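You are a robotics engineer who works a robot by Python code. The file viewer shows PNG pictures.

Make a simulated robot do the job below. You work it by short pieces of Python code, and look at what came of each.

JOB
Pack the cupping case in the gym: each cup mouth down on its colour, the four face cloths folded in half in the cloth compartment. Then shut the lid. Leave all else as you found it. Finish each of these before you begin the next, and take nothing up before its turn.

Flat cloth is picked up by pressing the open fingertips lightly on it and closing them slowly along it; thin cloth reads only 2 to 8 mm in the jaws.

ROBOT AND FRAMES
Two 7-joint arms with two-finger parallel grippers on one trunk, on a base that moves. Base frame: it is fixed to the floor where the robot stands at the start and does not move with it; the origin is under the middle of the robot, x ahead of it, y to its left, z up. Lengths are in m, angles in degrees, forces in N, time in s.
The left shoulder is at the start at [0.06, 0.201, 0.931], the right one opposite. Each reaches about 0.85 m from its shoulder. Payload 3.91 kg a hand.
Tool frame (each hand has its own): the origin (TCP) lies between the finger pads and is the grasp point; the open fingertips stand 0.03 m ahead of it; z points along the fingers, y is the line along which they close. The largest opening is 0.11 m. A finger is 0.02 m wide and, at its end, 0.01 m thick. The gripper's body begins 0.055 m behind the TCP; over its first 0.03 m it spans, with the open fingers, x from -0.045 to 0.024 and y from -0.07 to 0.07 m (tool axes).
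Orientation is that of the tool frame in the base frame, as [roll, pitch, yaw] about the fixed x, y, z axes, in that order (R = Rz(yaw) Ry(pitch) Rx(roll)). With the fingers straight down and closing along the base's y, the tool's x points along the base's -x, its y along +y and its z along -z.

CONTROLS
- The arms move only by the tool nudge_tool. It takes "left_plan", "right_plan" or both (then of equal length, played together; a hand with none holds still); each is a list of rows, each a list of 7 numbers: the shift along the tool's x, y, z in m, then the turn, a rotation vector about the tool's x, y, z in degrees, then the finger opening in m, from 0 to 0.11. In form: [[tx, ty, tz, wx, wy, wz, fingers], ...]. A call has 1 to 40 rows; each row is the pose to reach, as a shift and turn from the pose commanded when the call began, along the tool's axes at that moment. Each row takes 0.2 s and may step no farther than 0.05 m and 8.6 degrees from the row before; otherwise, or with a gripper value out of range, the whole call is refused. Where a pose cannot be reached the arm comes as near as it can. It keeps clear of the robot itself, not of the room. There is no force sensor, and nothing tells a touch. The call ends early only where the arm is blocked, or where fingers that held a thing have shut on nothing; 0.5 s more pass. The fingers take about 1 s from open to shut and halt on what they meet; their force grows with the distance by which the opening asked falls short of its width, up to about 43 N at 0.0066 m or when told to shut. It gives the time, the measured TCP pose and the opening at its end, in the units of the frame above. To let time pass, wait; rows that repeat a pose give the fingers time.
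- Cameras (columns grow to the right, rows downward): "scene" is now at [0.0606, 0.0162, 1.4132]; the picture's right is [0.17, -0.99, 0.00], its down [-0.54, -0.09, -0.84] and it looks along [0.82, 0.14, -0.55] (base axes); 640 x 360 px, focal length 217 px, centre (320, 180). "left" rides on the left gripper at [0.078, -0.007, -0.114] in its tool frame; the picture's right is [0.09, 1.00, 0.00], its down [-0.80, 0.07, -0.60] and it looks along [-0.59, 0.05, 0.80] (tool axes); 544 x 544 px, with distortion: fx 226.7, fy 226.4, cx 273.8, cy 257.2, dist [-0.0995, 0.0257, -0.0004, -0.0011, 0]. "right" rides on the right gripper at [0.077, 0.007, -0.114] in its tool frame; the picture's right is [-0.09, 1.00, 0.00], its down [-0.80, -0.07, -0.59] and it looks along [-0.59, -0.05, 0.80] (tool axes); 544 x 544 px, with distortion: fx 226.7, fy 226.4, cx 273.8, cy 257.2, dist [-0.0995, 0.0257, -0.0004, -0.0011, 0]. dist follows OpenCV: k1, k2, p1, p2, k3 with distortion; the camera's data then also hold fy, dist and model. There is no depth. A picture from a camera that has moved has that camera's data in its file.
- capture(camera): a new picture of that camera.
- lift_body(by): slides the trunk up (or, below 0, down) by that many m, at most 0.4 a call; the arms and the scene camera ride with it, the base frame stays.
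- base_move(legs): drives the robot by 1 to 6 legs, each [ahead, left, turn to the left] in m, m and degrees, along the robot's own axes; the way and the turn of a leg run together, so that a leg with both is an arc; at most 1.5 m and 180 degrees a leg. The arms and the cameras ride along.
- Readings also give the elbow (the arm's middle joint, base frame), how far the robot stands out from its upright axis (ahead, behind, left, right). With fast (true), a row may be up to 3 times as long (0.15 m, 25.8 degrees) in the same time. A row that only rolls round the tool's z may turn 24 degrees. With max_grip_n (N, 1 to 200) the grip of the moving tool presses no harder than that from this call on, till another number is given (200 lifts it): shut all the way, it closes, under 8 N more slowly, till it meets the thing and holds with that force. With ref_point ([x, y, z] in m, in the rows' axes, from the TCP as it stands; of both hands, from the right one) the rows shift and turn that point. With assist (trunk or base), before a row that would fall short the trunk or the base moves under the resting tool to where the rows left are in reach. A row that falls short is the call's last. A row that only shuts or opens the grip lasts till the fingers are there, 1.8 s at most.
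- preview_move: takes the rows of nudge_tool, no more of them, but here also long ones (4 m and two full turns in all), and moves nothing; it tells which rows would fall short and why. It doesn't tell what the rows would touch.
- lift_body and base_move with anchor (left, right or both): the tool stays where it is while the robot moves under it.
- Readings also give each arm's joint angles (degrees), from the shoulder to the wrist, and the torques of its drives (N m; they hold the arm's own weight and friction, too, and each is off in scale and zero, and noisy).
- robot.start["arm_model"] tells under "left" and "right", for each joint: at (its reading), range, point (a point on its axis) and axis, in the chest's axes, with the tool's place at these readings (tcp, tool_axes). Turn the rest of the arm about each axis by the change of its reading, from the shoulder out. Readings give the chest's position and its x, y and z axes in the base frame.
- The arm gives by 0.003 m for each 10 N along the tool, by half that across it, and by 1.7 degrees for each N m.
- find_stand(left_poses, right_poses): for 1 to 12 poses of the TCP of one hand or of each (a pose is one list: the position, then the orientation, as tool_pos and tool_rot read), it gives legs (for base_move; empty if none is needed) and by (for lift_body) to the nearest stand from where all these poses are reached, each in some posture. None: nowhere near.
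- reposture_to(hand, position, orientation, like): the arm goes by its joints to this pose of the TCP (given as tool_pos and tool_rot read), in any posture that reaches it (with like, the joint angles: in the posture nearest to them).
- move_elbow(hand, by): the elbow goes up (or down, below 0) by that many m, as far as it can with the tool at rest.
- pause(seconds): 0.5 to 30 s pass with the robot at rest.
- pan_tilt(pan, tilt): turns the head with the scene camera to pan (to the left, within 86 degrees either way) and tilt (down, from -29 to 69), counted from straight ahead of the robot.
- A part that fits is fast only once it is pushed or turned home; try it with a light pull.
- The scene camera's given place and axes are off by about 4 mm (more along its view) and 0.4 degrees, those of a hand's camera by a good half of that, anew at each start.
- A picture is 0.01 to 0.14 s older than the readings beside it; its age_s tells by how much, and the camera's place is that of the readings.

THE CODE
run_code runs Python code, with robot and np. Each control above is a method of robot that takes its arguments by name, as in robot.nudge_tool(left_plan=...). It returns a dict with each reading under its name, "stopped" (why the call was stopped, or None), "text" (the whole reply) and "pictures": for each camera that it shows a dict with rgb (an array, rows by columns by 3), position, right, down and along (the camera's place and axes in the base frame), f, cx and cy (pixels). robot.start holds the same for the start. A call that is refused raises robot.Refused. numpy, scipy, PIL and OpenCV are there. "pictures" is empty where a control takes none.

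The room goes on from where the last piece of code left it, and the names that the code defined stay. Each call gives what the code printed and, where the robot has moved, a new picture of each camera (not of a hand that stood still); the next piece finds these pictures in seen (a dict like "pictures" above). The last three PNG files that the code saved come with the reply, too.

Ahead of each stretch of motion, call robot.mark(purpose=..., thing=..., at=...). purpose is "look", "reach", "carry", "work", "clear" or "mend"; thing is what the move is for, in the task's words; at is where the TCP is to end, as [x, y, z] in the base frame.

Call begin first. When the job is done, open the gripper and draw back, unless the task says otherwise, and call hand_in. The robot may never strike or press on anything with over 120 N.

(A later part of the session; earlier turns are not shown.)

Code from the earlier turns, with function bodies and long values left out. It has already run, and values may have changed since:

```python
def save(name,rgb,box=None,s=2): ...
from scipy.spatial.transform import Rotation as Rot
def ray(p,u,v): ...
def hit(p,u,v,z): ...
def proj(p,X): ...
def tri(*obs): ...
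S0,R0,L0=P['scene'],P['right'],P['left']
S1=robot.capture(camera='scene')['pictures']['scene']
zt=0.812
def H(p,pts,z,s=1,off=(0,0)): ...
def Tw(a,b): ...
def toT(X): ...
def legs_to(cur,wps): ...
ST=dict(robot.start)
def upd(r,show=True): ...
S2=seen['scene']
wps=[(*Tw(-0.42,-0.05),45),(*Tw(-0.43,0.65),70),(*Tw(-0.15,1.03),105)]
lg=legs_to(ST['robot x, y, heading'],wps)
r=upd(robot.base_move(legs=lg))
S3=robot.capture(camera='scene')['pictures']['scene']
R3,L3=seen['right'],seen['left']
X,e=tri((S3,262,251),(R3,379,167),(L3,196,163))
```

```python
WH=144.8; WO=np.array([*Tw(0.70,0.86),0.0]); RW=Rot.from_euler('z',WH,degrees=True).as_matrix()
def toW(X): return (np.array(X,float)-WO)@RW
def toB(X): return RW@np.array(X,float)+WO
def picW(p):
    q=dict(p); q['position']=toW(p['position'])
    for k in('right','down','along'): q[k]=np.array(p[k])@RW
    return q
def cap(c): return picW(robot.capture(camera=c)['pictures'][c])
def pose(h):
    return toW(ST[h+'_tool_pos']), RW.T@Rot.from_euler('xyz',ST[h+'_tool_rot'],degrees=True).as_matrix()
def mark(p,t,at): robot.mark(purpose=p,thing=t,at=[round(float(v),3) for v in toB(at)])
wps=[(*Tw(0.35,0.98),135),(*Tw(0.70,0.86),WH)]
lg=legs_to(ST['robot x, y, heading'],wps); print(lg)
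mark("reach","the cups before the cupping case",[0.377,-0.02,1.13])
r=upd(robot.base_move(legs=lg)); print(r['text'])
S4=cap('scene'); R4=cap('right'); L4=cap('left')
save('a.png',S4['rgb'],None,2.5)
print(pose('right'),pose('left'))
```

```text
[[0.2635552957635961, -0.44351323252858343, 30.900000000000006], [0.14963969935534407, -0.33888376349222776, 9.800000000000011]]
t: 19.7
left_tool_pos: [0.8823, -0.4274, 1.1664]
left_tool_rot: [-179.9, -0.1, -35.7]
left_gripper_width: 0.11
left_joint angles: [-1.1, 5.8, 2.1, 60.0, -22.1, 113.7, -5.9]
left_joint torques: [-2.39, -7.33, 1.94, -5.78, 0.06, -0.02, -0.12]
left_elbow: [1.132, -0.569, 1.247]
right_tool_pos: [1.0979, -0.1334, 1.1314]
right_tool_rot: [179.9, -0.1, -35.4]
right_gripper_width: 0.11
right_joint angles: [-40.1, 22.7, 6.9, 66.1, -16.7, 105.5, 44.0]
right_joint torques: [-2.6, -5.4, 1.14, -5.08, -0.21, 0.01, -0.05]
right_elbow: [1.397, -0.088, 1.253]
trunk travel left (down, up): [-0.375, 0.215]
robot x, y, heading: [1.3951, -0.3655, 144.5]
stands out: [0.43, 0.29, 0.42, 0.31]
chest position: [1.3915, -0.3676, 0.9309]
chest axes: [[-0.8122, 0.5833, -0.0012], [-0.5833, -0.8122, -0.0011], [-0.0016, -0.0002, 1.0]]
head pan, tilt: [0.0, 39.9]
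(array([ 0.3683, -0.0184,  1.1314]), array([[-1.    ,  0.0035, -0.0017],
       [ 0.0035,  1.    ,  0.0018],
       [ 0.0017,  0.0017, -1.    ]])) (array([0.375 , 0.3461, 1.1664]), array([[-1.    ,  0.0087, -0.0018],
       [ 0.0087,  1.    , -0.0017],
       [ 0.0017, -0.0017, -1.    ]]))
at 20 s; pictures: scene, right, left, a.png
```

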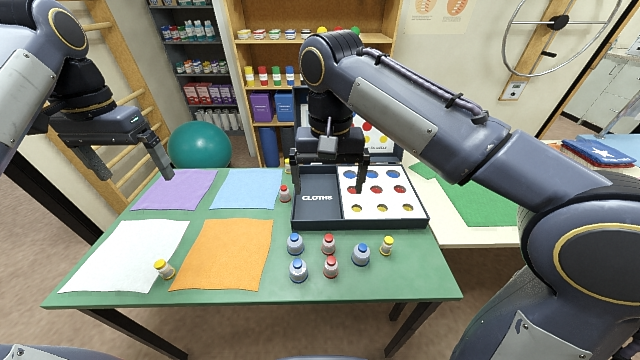

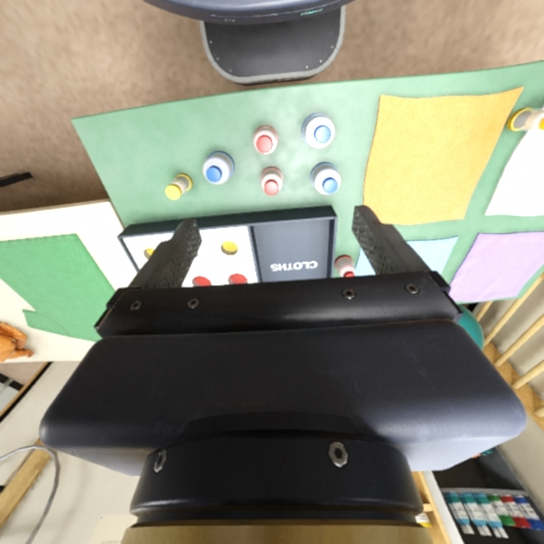

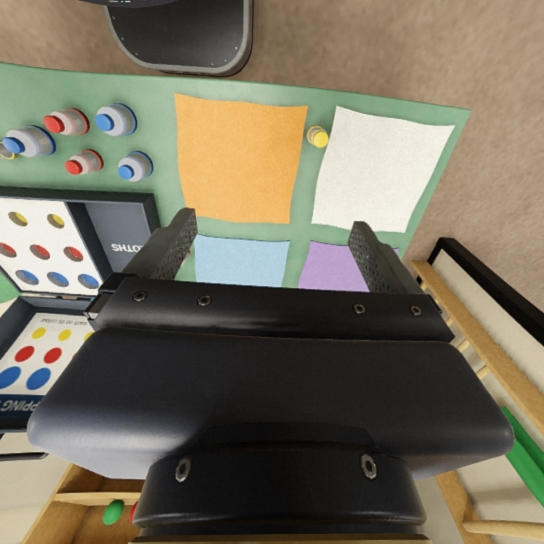

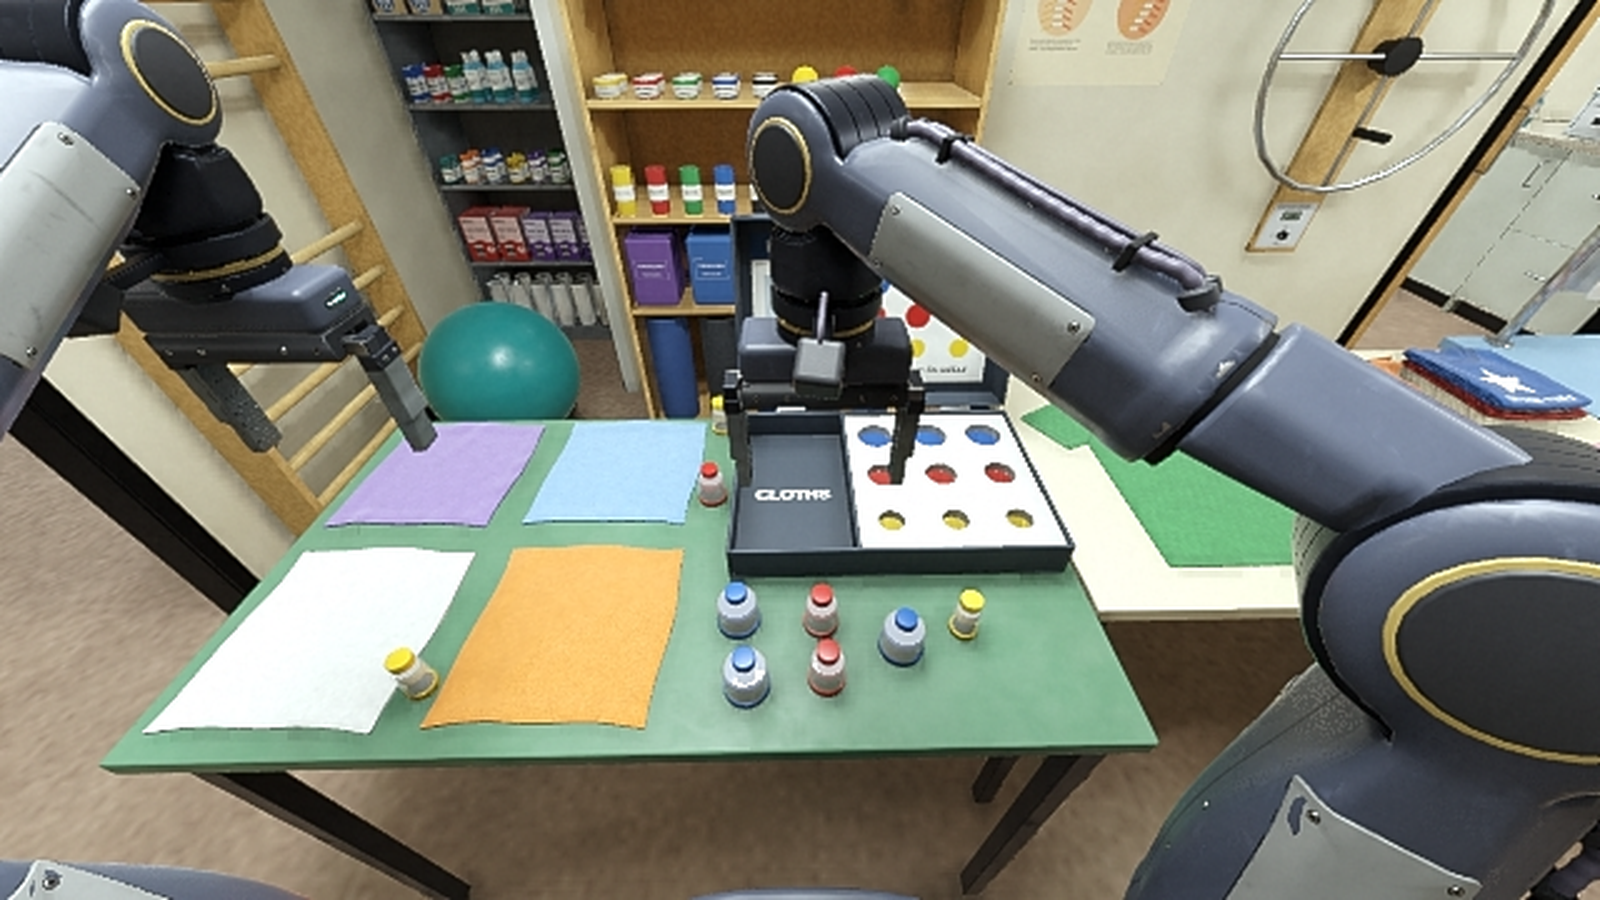

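```python
save('a.png',S4['rgb'],(270,150,450,295),8)
save('b.png',R4['rgb'],(110,100,370,295),6)
save('c.png',L4['rgb'],(0,90,200,470),4)
```

```text
at 20 s; pictures: a.png, b.png, c.png
```

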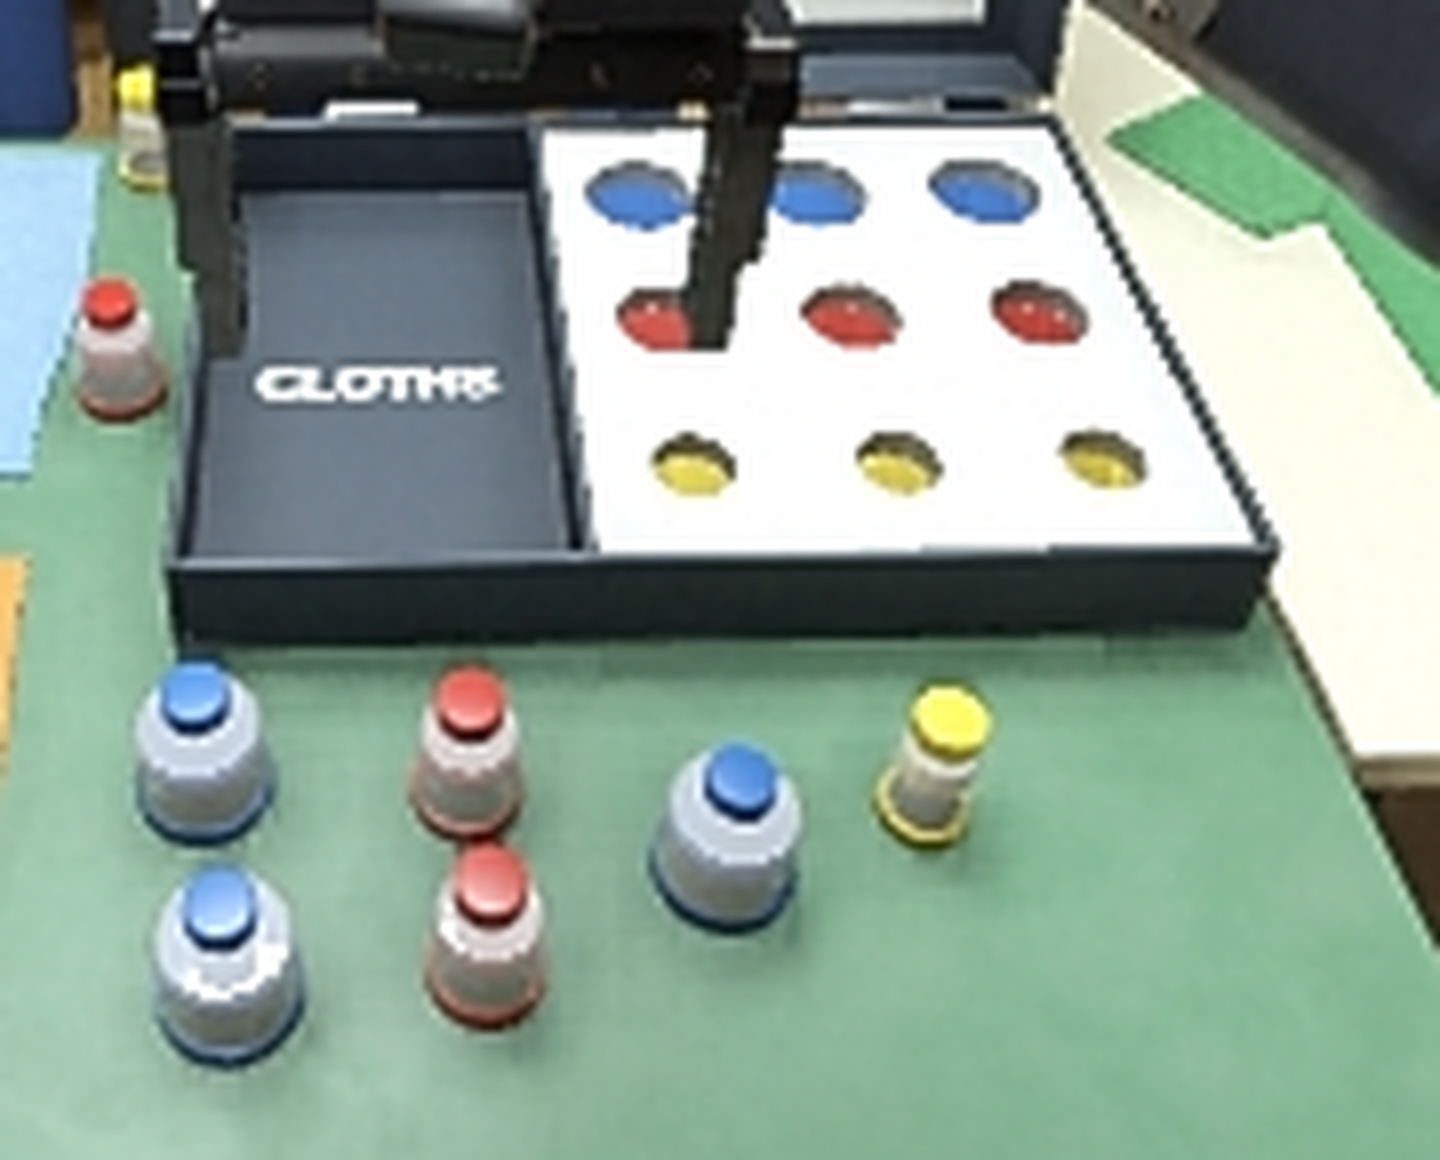

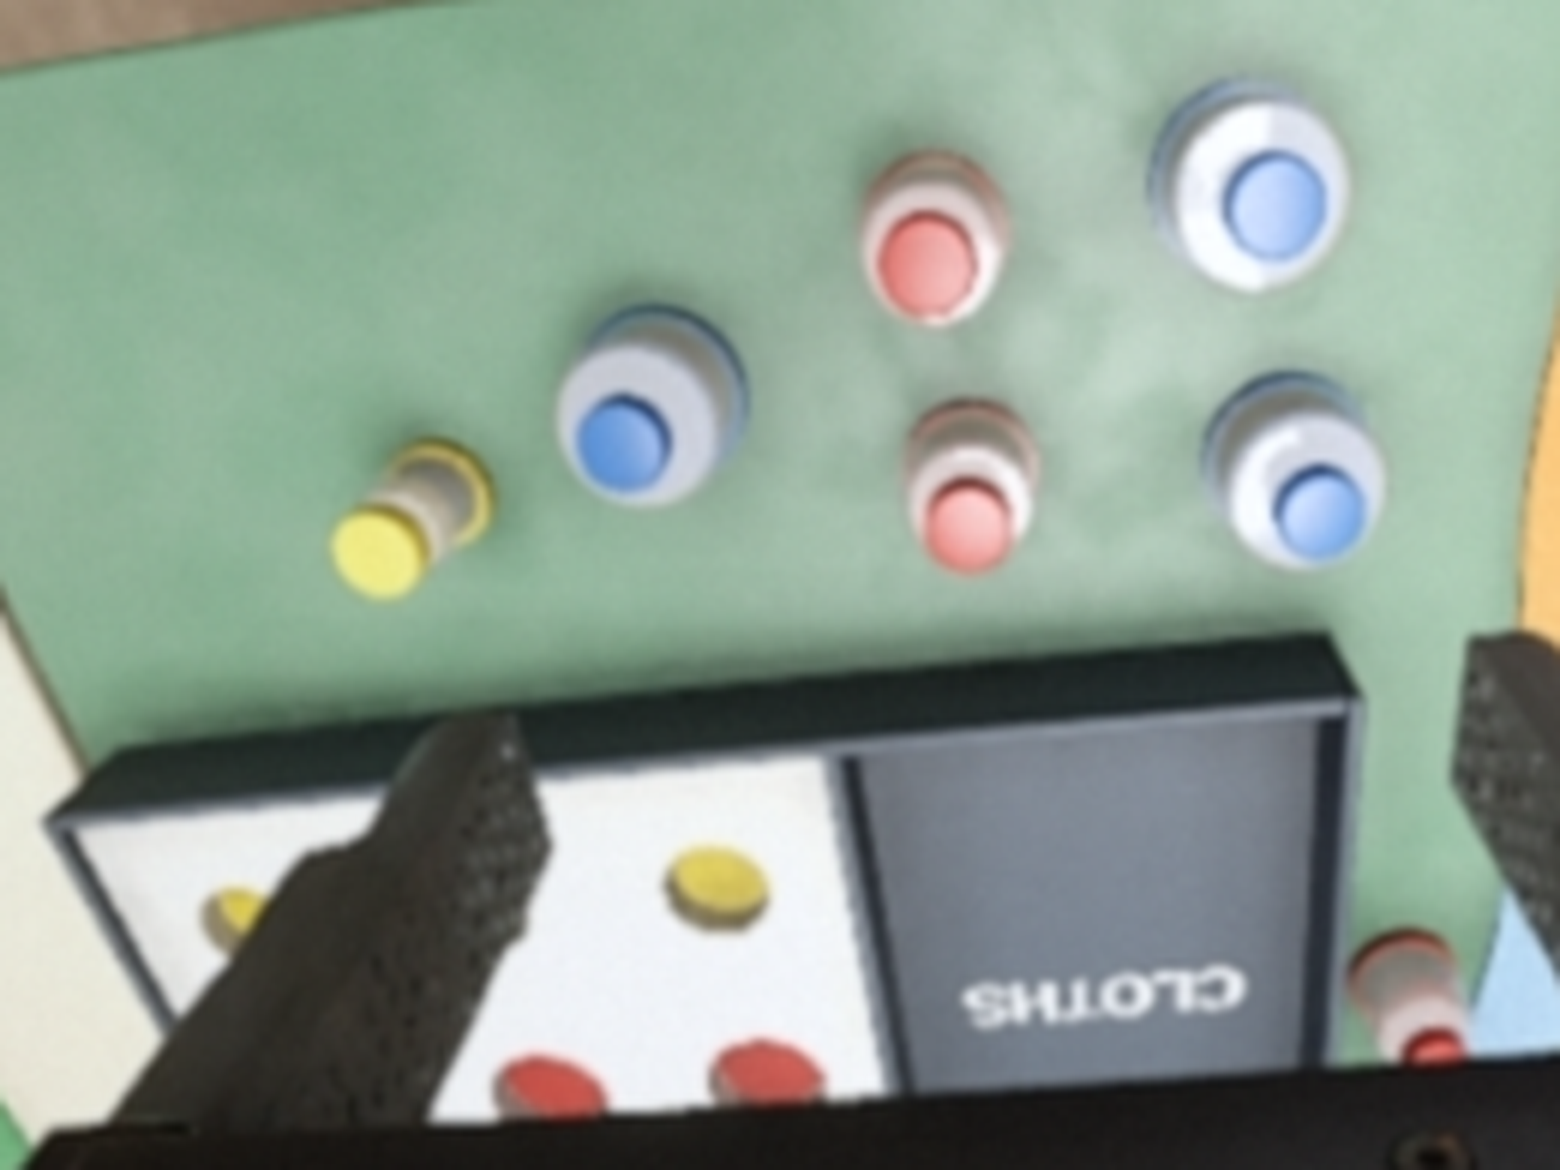

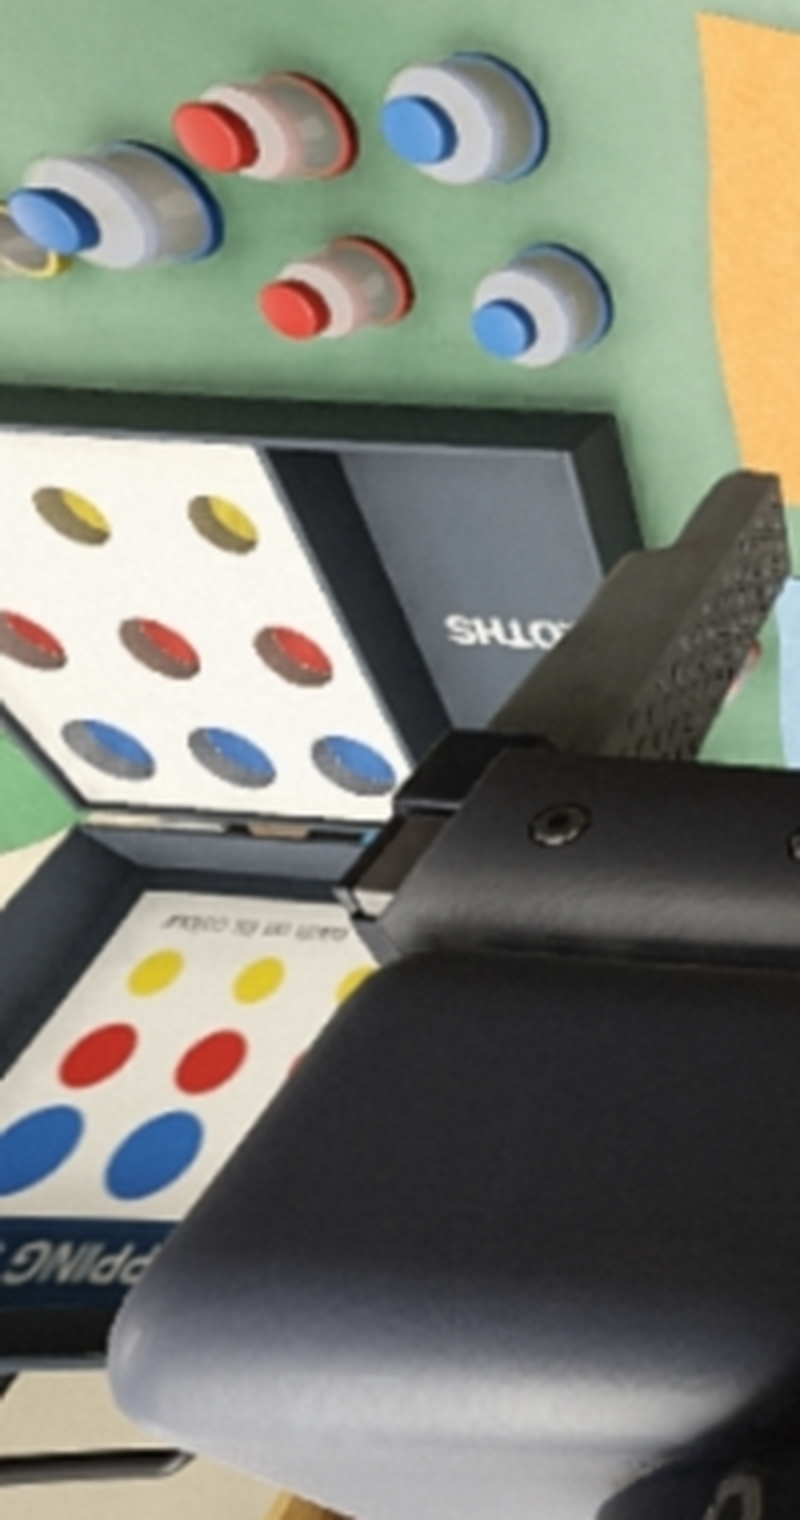

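```python
s_=lambda u,v:(S4,u/8+270,v/8+150)
r_=lambda u,v:(R4,u/6+110,v/6+100)
l_=lambda u,v:(L4,u/4+0,v/4+90)
K=dict(B1=[s_(218,902),r_(1277,207),l_(413,128)],B2=[s_(195,692),r_(1322,514),l_(500,330)],B3=[s_(741,777),r_(621,446),l_(45,219)],
 R1=[s_(491,877),r_(927,267),l_(208,137)],R2=[s_(470,699),r_(968,529),l_(289,310)],Y1=[s_(951,716),r_(379,553)])
for k,o in K.items(): print(k,*tri(*o),' RL:',tri(*o[1:])[0] if len(o)>2 else '')
Hh=dict(Y_l=[s_(694,465),r_(717,887),l_(223,523)],Y_m=[s_(899,463),l_(72,516)],R_l=[s_(665,319),r_(768,1078),l_(294,656)],R_m=[s_(852,316),r_(551,1093),l_(160,648)],
 B_l=[s_(641,195),l_(354,765)],B_m=[s_(812,194),l_(232,757)],B_r=[s_(985,191),l_(108,749)],
 cFL=[s_(168,568),r_(1361,697)],cFR=[s_(1279,546),r_(47,820)],cFLb=[s_(180,648),r_(1330,632),l_(614,412)],cBR=[s_(1055,118),l_(80,810)],div=[s_(590,553),r_(833,755),l_(265,446)],inFL=[r_(1345,712),l_(572,453)],S=[s_(497,385),r_(965,1005),l_(448,630)])
for k,o in Hh.items(): print(k,*tri(*o))
print('table',tri((S4,41.5,307),(L4,471,110)),tri((S4,462.5,297),(R4,71.5,119)))
print('orange',tri((S4,168,290.5),(R4,524,86),(L4,308,105.5)),tri((S4,257.5,290.5),(R4,380,95),(L4,174.5,93.5)))
```

```text
B1 [0.3463 0.0595 0.8683] [0.0017, 0.0018, 0.0006]  RL: [0.346  0.0586 0.8657]
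B2 [0.4288 0.074  0.8678] [0.0017, 0.0022, 0.0007]  RL: [0.4288 0.0732 0.8655]
B3 [ 0.3905 -0.1191  0.8705] [0.0013, 0.0016, 0.0008]  RL: [ 0.3905 -0.1208  0.8679]
R1 [ 0.3535 -0.0303  0.8697] [0.0017, 0.0019, 0.0009]  RL: [ 0.3532 -0.0316  0.8668]
R2 [ 0.4241 -0.0265  0.8688] [0.0018, 0.0021, 0.0007]  RL: [ 0.4243 -0.0279  0.8659]
Y1 [ 0.4084 -0.1935  0.8809] [0.0011, 0.0011]  RL: 
Y_l [ 0.5457 -0.1256  0.8596] [0.0022, 0.0029, 0.0009]
Y_m [ 0.5477 -0.2118  0.8608] [0.0003, 0.0003]
R_l [ 0.6363 -0.1248  0.8591] [0.0027, 0.0038, 0.0012]
R_m [ 0.636  -0.2109  0.8605] [0.0028, 0.0041, 0.0014]
B_l [ 0.728  -0.1235  0.8608] [0.0015, 0.0015]
B_m [ 0.7275 -0.2091  0.862 ] [0.0009, 0.0009]
B_r [ 0.7274 -0.2957  0.8634] [0.0009, 0.0009]
cFL [0.4845 0.0881 0.8715] [0.0016, 0.0016]
cFR [ 0.4861 -0.3413  0.8766] [0.0026, 0.0026]
cFLb [0.4899 0.0903 0.812 ] [0.0017, 0.0012, 0.0008]
cBR [ 0.7863 -0.3478  0.8667] [0.0001, 0.0001]
div [ 0.4972 -0.0772  0.8614] [0.0021, 0.0026, 0.0008]
inFL [0.4965 0.0862 0.8542] [0.0009, 0.0009]
S [ 0.638  -0.0494  0.8184] [0.0011, 0.0023, 0.0017]
table (array([0.2738, 0.7176, 0.7929]), [0.0006, 0.0006]) (array([ 0.2802, -0.3651,  0.8124]), [0.0015, 0.0015])
orange (array([0.3034, 0.4004, 0.8109]), [0.0017, 0.0019, 0.0007]) (array([0.3011, 0.1645, 0.81  ]), [0.0022, 0.0029, 0.0008])
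at 20 s; pictures: none, as the robot has not moved
```

```python
from scipy.optimize import least_squares
AM=robot.start['arm_model']
def fk(h,q,full=False):
    m=AM[h]; R=np.eye(3); t=np.zeros(3); pts=[]
    for i in range(7):
        p=np.array(m['point'][i]); a=np.array(m['axis'][i]); a=a/np.linalg.norm(a)
        pts.append(R@p+t)
        Ri=Rot.from_rotvec(a*np.radians(q[i]-m['at'][i])).as_matrix()
        t=R@(p-Ri@p)+t; R=R@Ri
    pos=R@np.array(m['tcp'])+t; Rt=R@np.array(m['tool_axes']).T
    return (pos,Rt,np.array(pts)) if full else (pos,Rt)
def chest():
    return toW(ST['chest position']), RW.T@np.array(ST['chest axes']).T
def ik(h,pos,R,ch=None,q0=None):
    cp,cR=ch if ch is not None else chest()
    p=cR.T@(np.array(pos)-cp); Rr=cR.T@R
    q0=np.array(ST[h+'_joint angles'] if q0 is None else q0,float); rg=np.array(AM[h]['range'])
    def f(q):
        a,b=fk(h,q); return np.r_[(a-p)*1000,np.degrees(Rot.from_matrix(b.T@Rr).as_rotvec())*3,(q-q0)*0.005]
    s=least_squares(f,np.clip(q0,rg[:,0]+2.1,rg[:,1]-2.1),bounds=(rg[:,0]+2,rg[:,1]-2))
    return s.x.round(0),round(float(np.linalg.norm(s.fun[:3])),1),round(float(np.linalg.norm(s.fun[3:6])/3),1)
def Rd(yaw=0,tilt=0,roll=0):
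    # fingers down; yaw about vertical; tilt>0 leans the fingers forward (away from the camera side)
    return Rot.from_euler('z',yaw,degrees=True).as_matrix()@Rot.from_euler('y',-tilt,degrees=True).as_matrix()@Rot.from_euler('x',roll,degrees=True).as_matrix()@np.diag([-1.,1,-1])
print(chest(), [ (chest()[1]@fk(h,ST[h+'_joint angles'])[0]+chest()[0]-pose(h)[0]) for h in('left','right')])
print(Rd(0,20))
ch=(np.array([0.06,0,1.11]),np.eye(3))
for n,p in dict(Bl=(.728,-.124,.9),Br=(.728,-.296,.9),Blu=(.728,-.124,.97),B1=(.346,.06,.86),Y1=(.408,-.19,.87),B2=(.43,.074,.86)).items(): print(n,ik('right',p,Rd(),ch))
for n,(p,R) in dict(Y3=((.83,.14,.87),Rd(0,25)),R3=((.66,.13,.86),Rd(0,0)),Rl=((.636,-.125,.9),Rd()),Ym=((.547,-.21,.9),Rd()),Y2=((.35,.43,.87),Rd())).items(): print(n,ik('left',p,R,ch))
print('lid TL (S0,S4)',tri((picW(S0),837/2.5,362/2.5),(S4,733/2.5,217/2.5)))
print('lid top outer',tri((picW(S0),812/2.5,396/2.5),(picW(S2),0,96)))
print('Y3',tri((picW(S0),515/4+220,514/4+90),s_(137,78),(picW(R0),295,277)))
print('R3',tri((picW(S0),617/4+220,432/4+90),s_(110,297)))
print('Y2',tri((S4,399/2.5,659/2.5),(L4,318,139)))
save('a.png',S0['rgb'],(230,100,360,240),9)
save('b.png',S4['rgb'],(270,70,430,190),9)
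save('c.png',L0['rgb'],(0,160,200,320),6)
```

```text
(array([-0.0066,  0.0037,  0.9309]), array([[ 0.9999,  0.0085,  0.0012],
       [-0.0085,  0.9999,  0.0011],
       [-0.0012, -0.0011,  1.    ]])) [array([-0.0016, -0.0009,  0.0012]), array([-0.0016, -0.0003,  0.0009])]
[[-0.9397  0.      0.342 ]
 [ 0.      1.      0.    ]
 [-0.342   0.     -0.9397]]
Bl (array([ -6.,  75.,   2.,  38., -24.,  71.,  15.]), 0.0, 0.0)
Br (array([  9.,  70.,   2.,  37., -23.,  72.,  -1.]), 0.0, 0.0)
Blu (array([ -8.,  70.,   3.,  36., -23.,  79.,  15.]), 0.0, 0.0)
B1 (array([-52.,  59.,  -7., 115., -19.,  23.,  66.]), 0.0, 0.0)
Y1 (array([-11.,  39., -13., 127., -40.,  19.,  39.]), 0.0, 0.0)
B2 (array([-40.,  62.,  -3., 100., -24.,  33.,  61.]), 0.0, 0.0)
Y3 (array([ -4.,  83.,  -1.,  29., -26.,  47.,  14.]), 0.0, 0.0)
R3 (array([ -6.,  66.,  -1.,  65., -24.,  53.,  21.]), 0.0, 0.0)
Rl (array([-30.,  82.,   2.,  40., -20.,  70.,  39.]), 0.0, 0.0)
Ym (array([-41.,  81.,   2.,  48., -18.,  65.,  52.]), 0.0, 0.0)
Y2 (array([ 38.,  26.,  -8., 120., -29.,  23., -19.]), 0.0, 0.0)
lid TL (S0,S4) (array([0.8722, 0.0908, 1.1586]), [0.0037, 0.0037])
lid top outer (array([0.9609, 0.381 , 1.2968]), [0.1832, 0.1832])
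Y3 (array([0.8261, 0.1324, 0.8705]), [0.0064, 0.0065, 0.003])
R3 (array([0.6515, 0.127 , 0.8671]), [0.0057, 0.0057])
Y2 (array([0.348 , 0.4175, 0.8723]), [0.0021, 0.0021])
at 20 s; pictures: a.png, b.png, c.png
```

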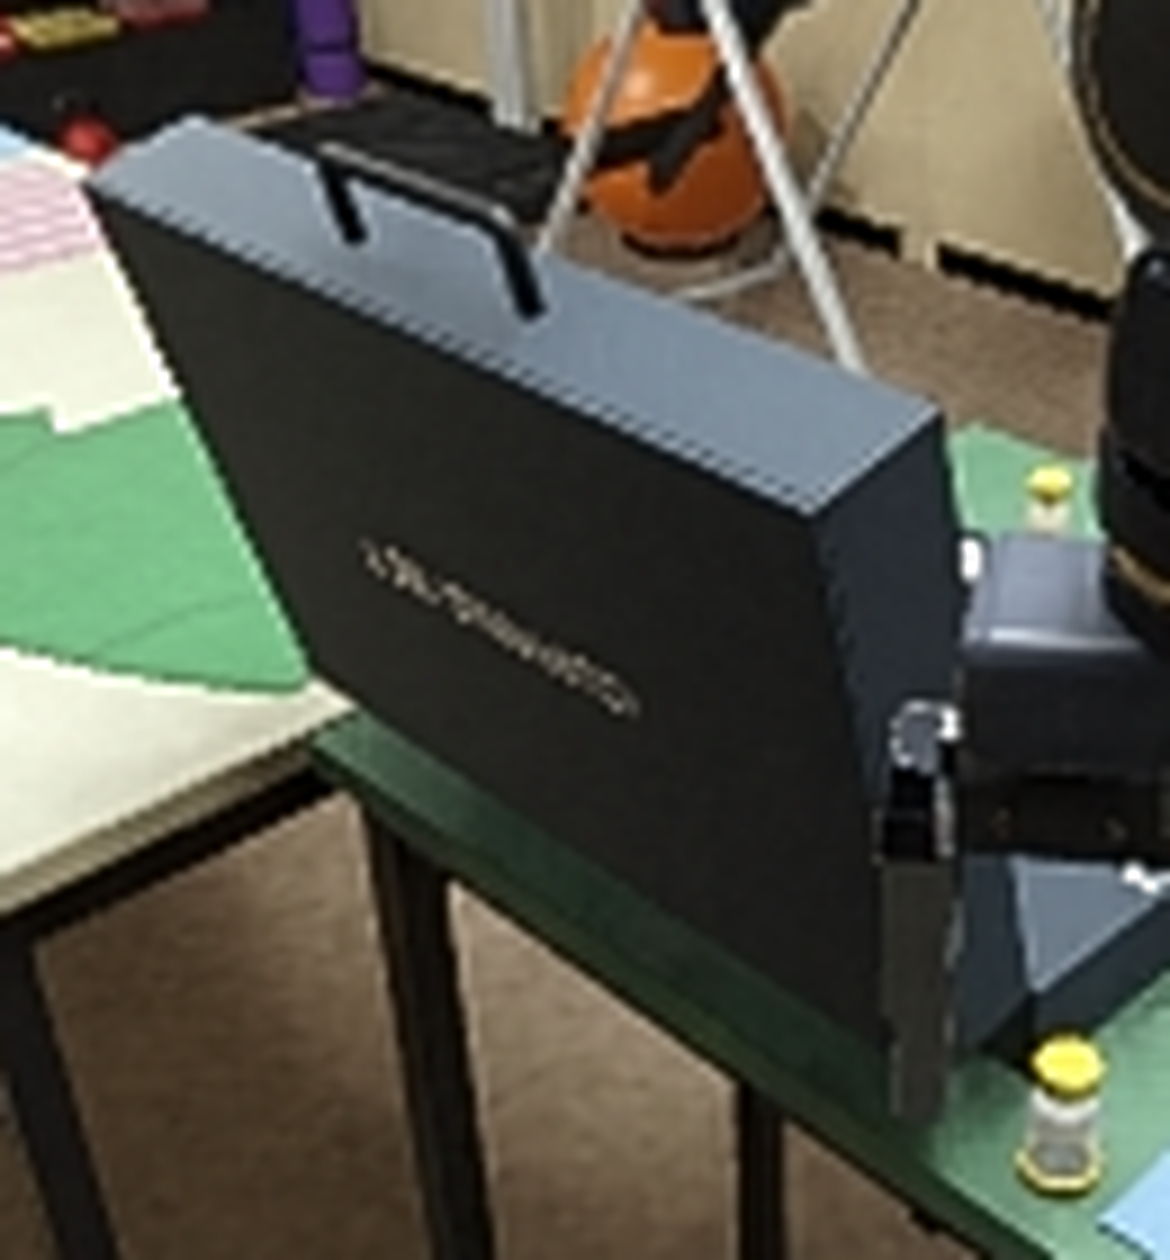

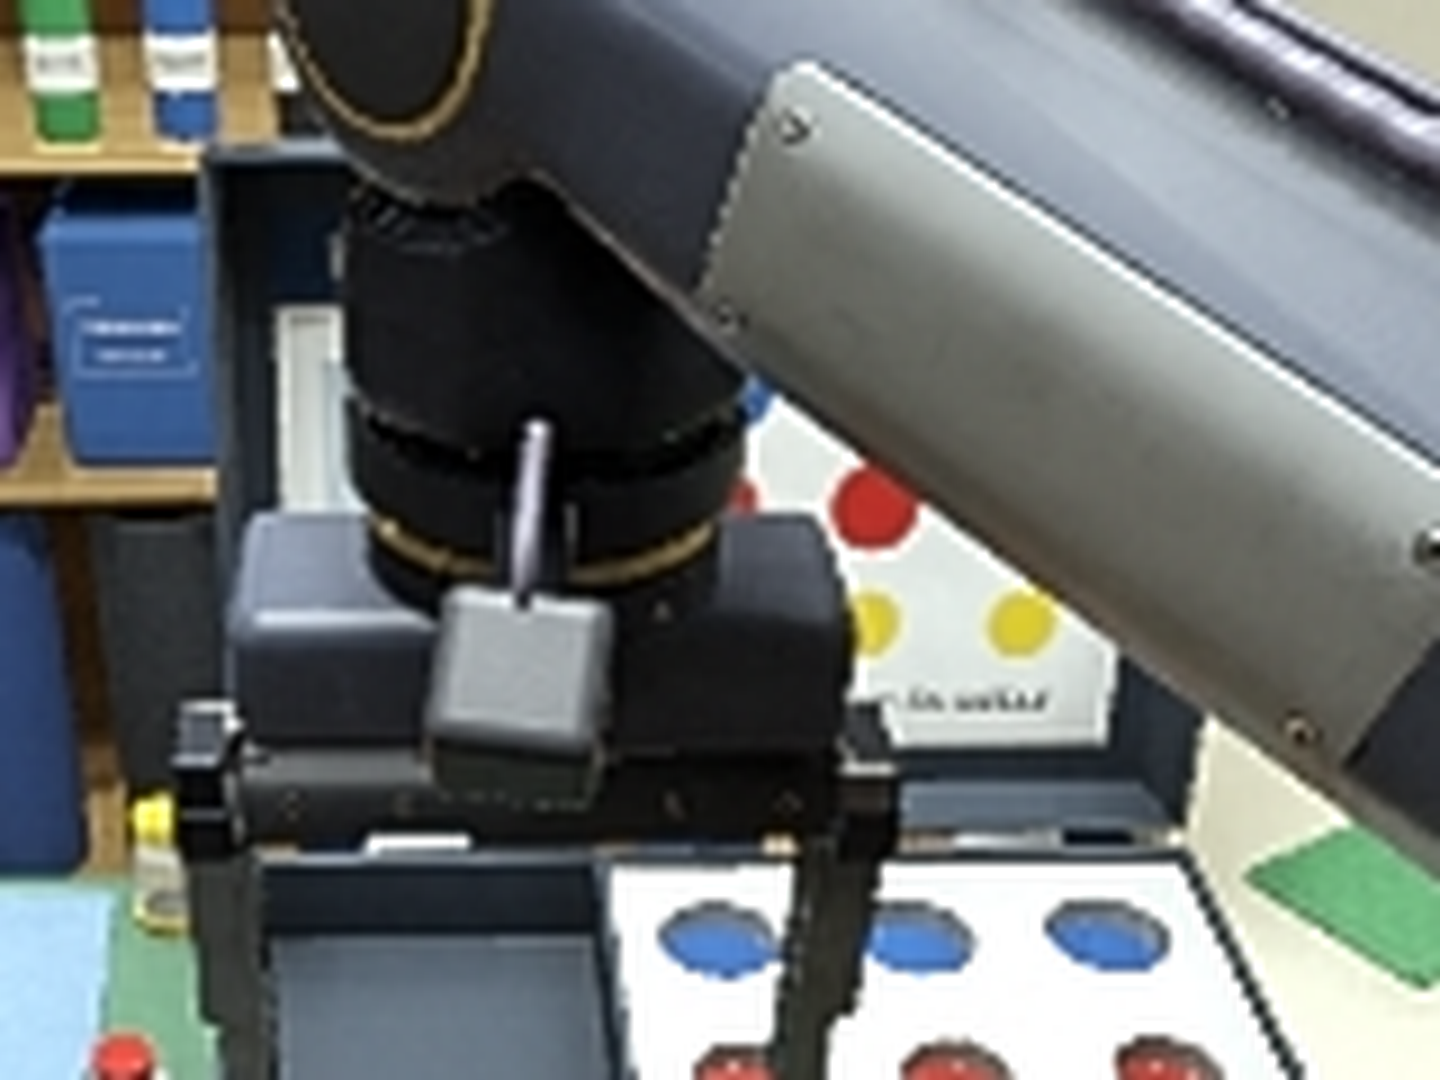

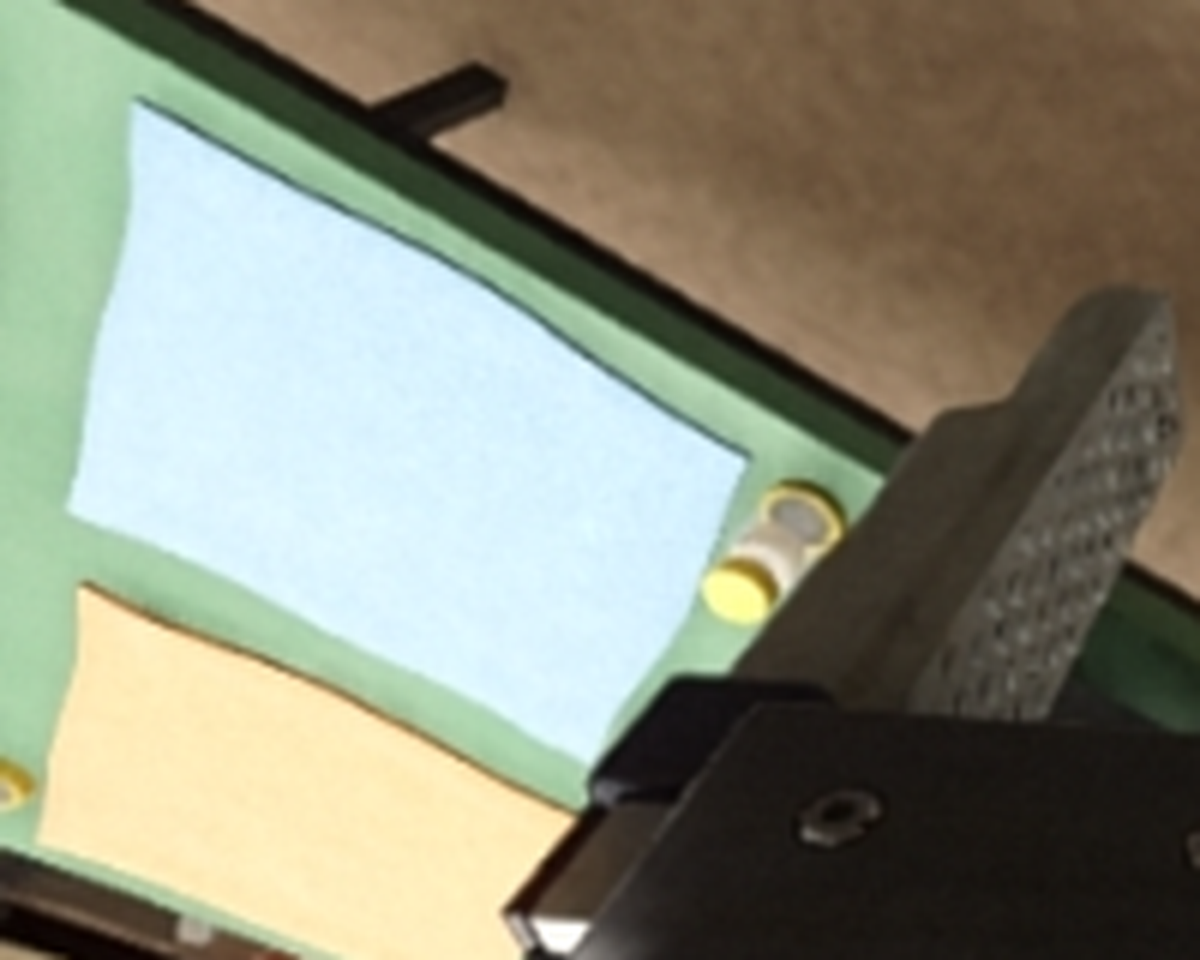

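```python
from scipy.spatial.transform import Slerp
GR={'left':0.11,'right':0.11}
def traj(p0,R0,g0,wps,blend=0.04,acc=0.45,wmax=7.5):
    # wps: (p,R,g,speed m/s[,blend]); returns poses at 0.2 s steps along a rounded path
    Ps=[np.array(p0,float)]+[np.array(w[0],float) for w in wps]; Rs=[R0]+[w[1] for w in wps]; Gs=[g0]+[w[2] for w in wps]
    n=len(wps); sl=Slerp(np.arange(n+1),Rot.from_matrix(np.array(Rs)))
    N=200; u=np.linspace(0,n,n*N+1)
    Pp=np.stack([np.interp(u,np.arange(n+1),[p[k] for p in Ps]) for k in range(3)],1)
    for i in range(1,n):
        b=wps[i-1][4] if len(wps[i-1])>4 else blend
        l0=np.linalg.norm(Ps[i]-Ps[i-1]); l1=np.linalg.norm(Ps[i+1]-Ps[i])
        if b<=0 or l0<1e-5 or l1<1e-5: continue
        f0=min(b/l0,0.5); f1=min(b/l1,0.5)
        A=Ps[i]+(Ps[i-1]-Ps[i])*f0; B=Ps[i]+(Ps[i+1]-Ps[i])*f1
        m=(u>=i-f0)&(u<=i+f1); t=np.where(u[m]<i,0.5-(i-u[m])/f0*0.5,0.5+(u[m]-i)/f1*0.5)[:,None]
        Pp[m]=(1-t)**2*A+2*t*(1-t)*Ps[i]+t*t*B
    Rr=sl(u); G=np.interp(u,np.arange(n+1),Gs)
    ds=np.linalg.norm(np.diff(Pp,axis=0),axis=1); da=np.degrees((Rr[:-1].inv()*Rr[1:]).magnitude())
    vm=np.repeat([w[3] for w in wps],N).astype(float)
    de=np.maximum(np.maximum(ds,da*0.045/wmax),1e-7)
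    vm=np.minimum(np.minimum(vm*de/np.maximum(ds,1e-9),0.225),0.225)
    v=np.r_[0.03,np.minimum(vm[:-1],vm[1:]),0.015]
    for i in range(1,len(v)): v[i]=min(v[i],np.sqrt(v[i-1]**2+2*acc*de[i-1]))
    for i in range(len(v)-2,-1,-1): v[i]=min(v[i],np.sqrt(v[i+1]**2+2*acc*de[i]))
    T=np.r_[0,np.cumsum(de/((v[:-1]+v[1:])/2))]
    return dict(T=T,u=u,P=Pp,sl=sl,G=G)
def sample(tr,k):
    ts=np.linspace(0,tr['T'][-1],k+1)[1:]; uu=np.clip(np.interp(ts,tr['T'],tr['u']),0,tr['u'][-1])
    return [(np.array([np.interp(x,tr['u'],tr['P'][:,j]) for j in range(3)]),tr['sl'](x).as_matrix(),float(np.interp(x,tr['u'],tr['G']))) for x in uu]
def torows(p0,R0,seq):
    return [[*map(float,R0.T@(p-p0)),*map(float,np.degrees(Rot.from_matrix(R0.T@R).as_rotvec())),float(np.clip(g,0,0.11))] for p,R,g in seq]
CMD={}
def refpose(h,contact=False):
    return CMD[h] if (contact and h in CMD) else pose(h)
def run(seqs,contact=False,preview=False,**kw):
    k=max(len(s) for s in seqs.values()); seqs={h:list(s)+[s[-1]]*(k-len(s)) for h,s in seqs.items()}
    if preview:
        return robot.preview_move(**{h+'_plan':torows(*refpose(h,contact),s[:40]) for h,s in seqs.items()})['text']
    for i in range(0,k,40):
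        plans={h+'_plan':torows(*refpose(h,contact or i>0),s[i:i+40]) for h,s in seqs.items()}
        r=upd(robot.nudge_tool(**plans,**kw))
        for h,s in seqs.items():
            e=s[i:i+40][-1]; CMD[h]=(e[0],e[1]); GR[h]=e[2]
        if r.get('stopped'): print(r['text'][:600]); break
    for h,s in seqs.items():
        p,R=pose(h); print(h,'at',p,'err mm',((p-s[-1][0])*1000).round(1),'deg',np.degrees(Rot.from_matrix(R@s[-1][1].T).as_rotvec()).round(1),'w',ST[h+'_gripper_width'],'q',ST[h+'_joint angles'])
    return r
def mkseq(contact=False,**hw):
    trs={h:traj(*refpose(h,contact),GR[h],w) for h,w in hw.items()}
    k=max(1,int(np.ceil(max(t['T'][-1] for t in trs.values())/0.2)))
    return {h:sample(t,k) for h,t in trs.items()}
def go(left=None,right=None,contact=False,preview=False,**kw):
    hw={h:w for h,w in(('left',left),('right',right)) if w}
    return run(mkseq(contact,**hw),contact,preview,**kw)
def grip(h,g,contact=True,**kw):
    hs=[h] if isinstance(h,str) else h
    return run({x:[(*refpose(x,contact),g)] for x in hs},contact,**kw)
mark("reach","the blue cup",pose('right')[0])
r=upd(robot.lift_body(by=0.18,anchor='both')); print(r['text'])
S5=cap('scene'); R5=cap('right'); L5=cap('left')
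```

```text
t: 22.8
left_tool_pos: [0.8825, -0.4271, 1.1654]
left_tool_rot: [-179.9, -0.2, -35.7]
left_gripper_width: 0.11
left_joint angles: [5.2, 2.2, -3.1, 95.6, -20.0, 79.9, -5.1]
left_joint torques: [-2.57, -8.66, 2.19, -6.26, -0.02, 0.09, -0.1]
left_elbow: [1.148, -0.584, 1.426]
right_tool_pos: [1.0974, -0.1332, 1.1303]
right_tool_rot: [179.9, -0.1, -35.5]
right_gripper_width: 0.11
right_joint angles: [-34.7, 23.4, 4.7, 97.5, -18.0, 72.9, 46.4]
right_joint torques: [-3.01, -6.5, 1.68, -5.01, -0.03, 0.06, -0.02]
right_elbow: [1.392, -0.076, 1.427]
trunk travel left (down, up): [-0.555, 0.035]
robot x, y, heading: [1.3951, -0.3656, 144.5]
stands out: [0.43, 0.29, 0.42, 0.3]
chest position: [1.3913, -0.3673, 1.1093]
chest axes: [[-0.8122, 0.5834, -0.0013], [-0.5834, -0.8122, -0.0007], [-0.0015, 0.0002, 1.0]]
head pan, tilt: [0.0, 39.9]
at 23 s; pictures: scene
```

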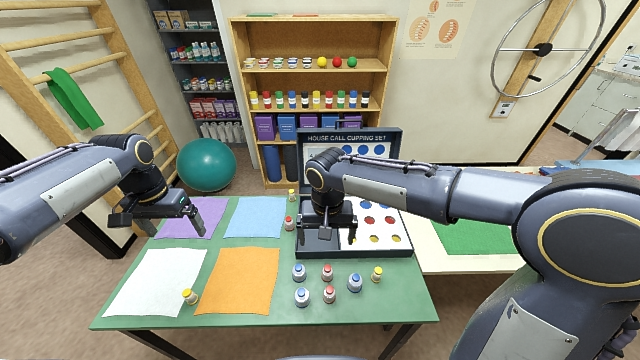

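```python
save('a.png',np.hstack([R5['rgb'][:300],L5['rgb'][:300]]),None,1.5)
save('b.png',S5['rgb'],(270,110,430,320),6)
```

```text
at 23 s; pictures: a.png, b.png
```

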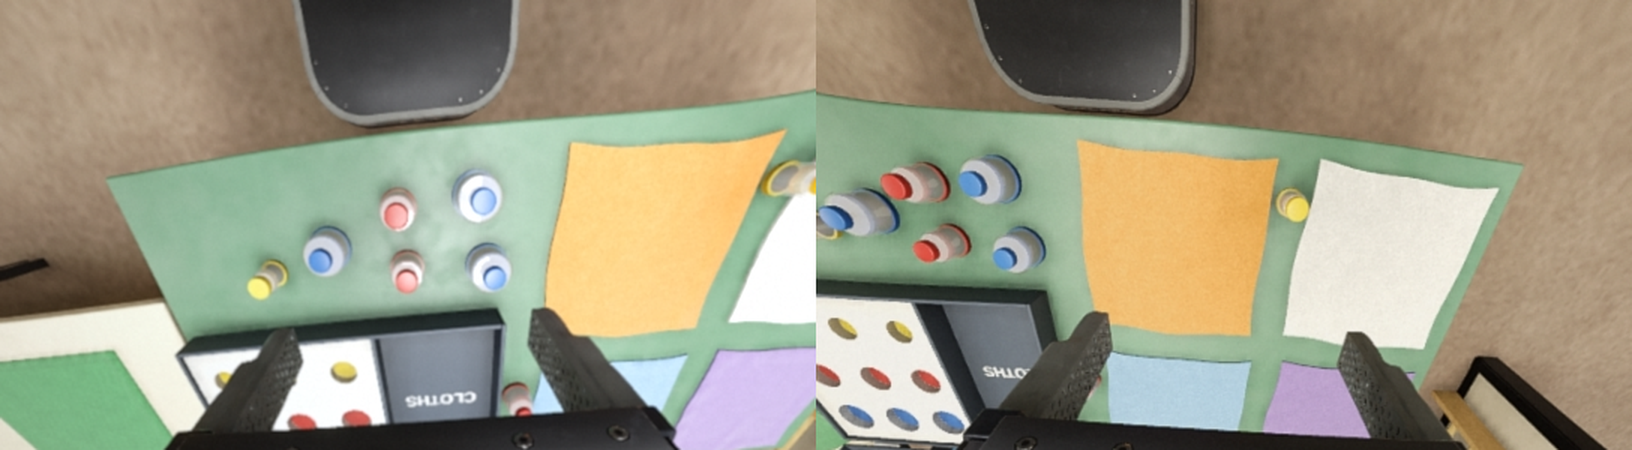

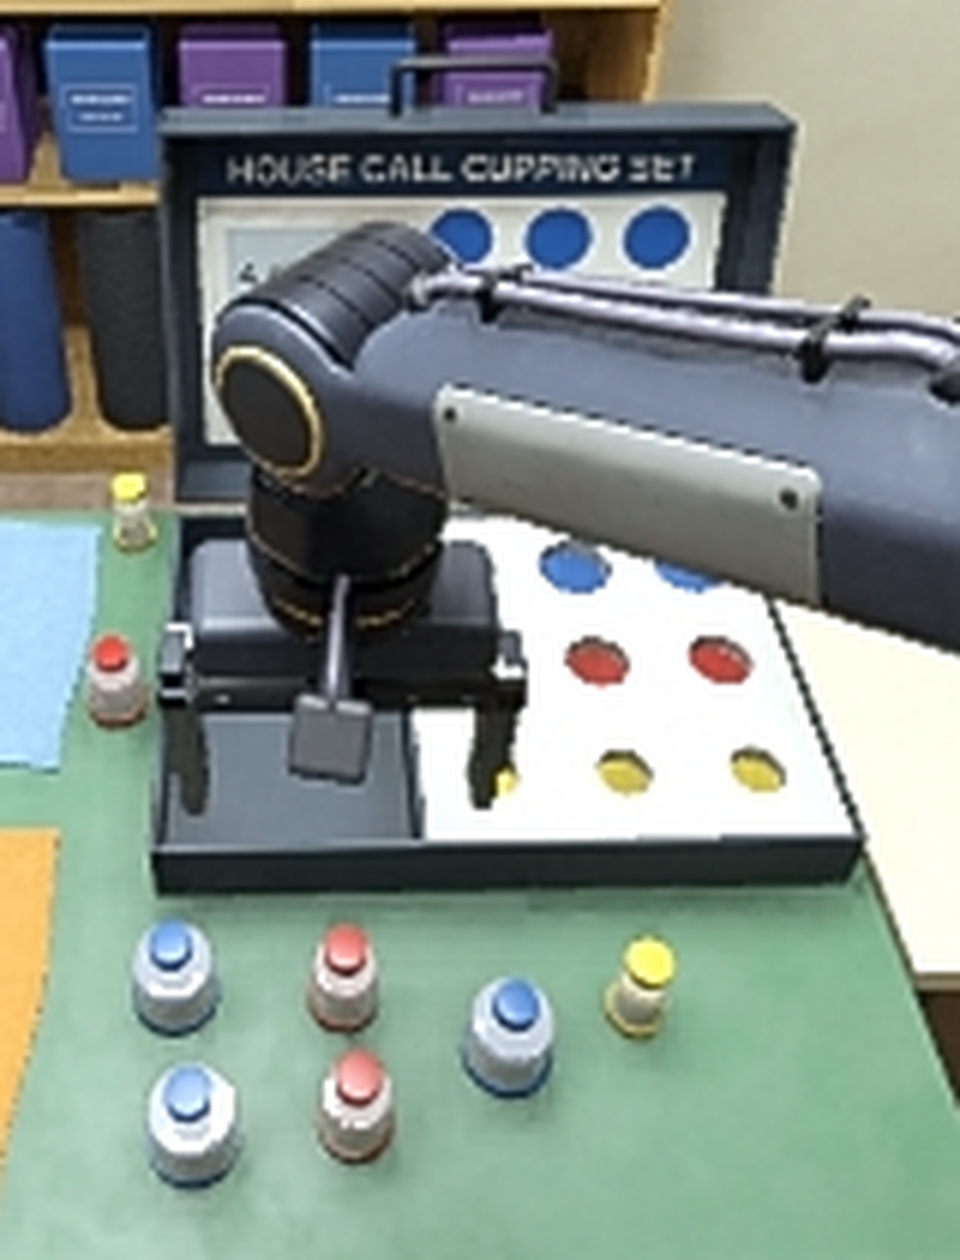

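```python
mark("reach","the blue cup",[0.39,-0.12,0.95])
r=upd(robot.base_move(legs=[[0.075,0,0]],anchor='both')); print(chest()[0],r['stopped'])
go(right=[([0.392,-0.12,0.95],Rd(),0.07,0.2)])
R6=cap('right'); S6=cap('scene')
save('a.png',R6['rgb'],(72,40,472,340),4)
```

```text
[0.068  0.0029 1.1093] None
right at [ 0.3918 -0.1201  0.9505] err mm [-0.2 -0.1  0.5] deg [-0.  -0.2 -0.2] w 0.069 q [-23.7, 27.0, -5.2, 129.2, -30.6, 34.2, 45.6]
at 28 s; pictures: scene, right, a.png
```

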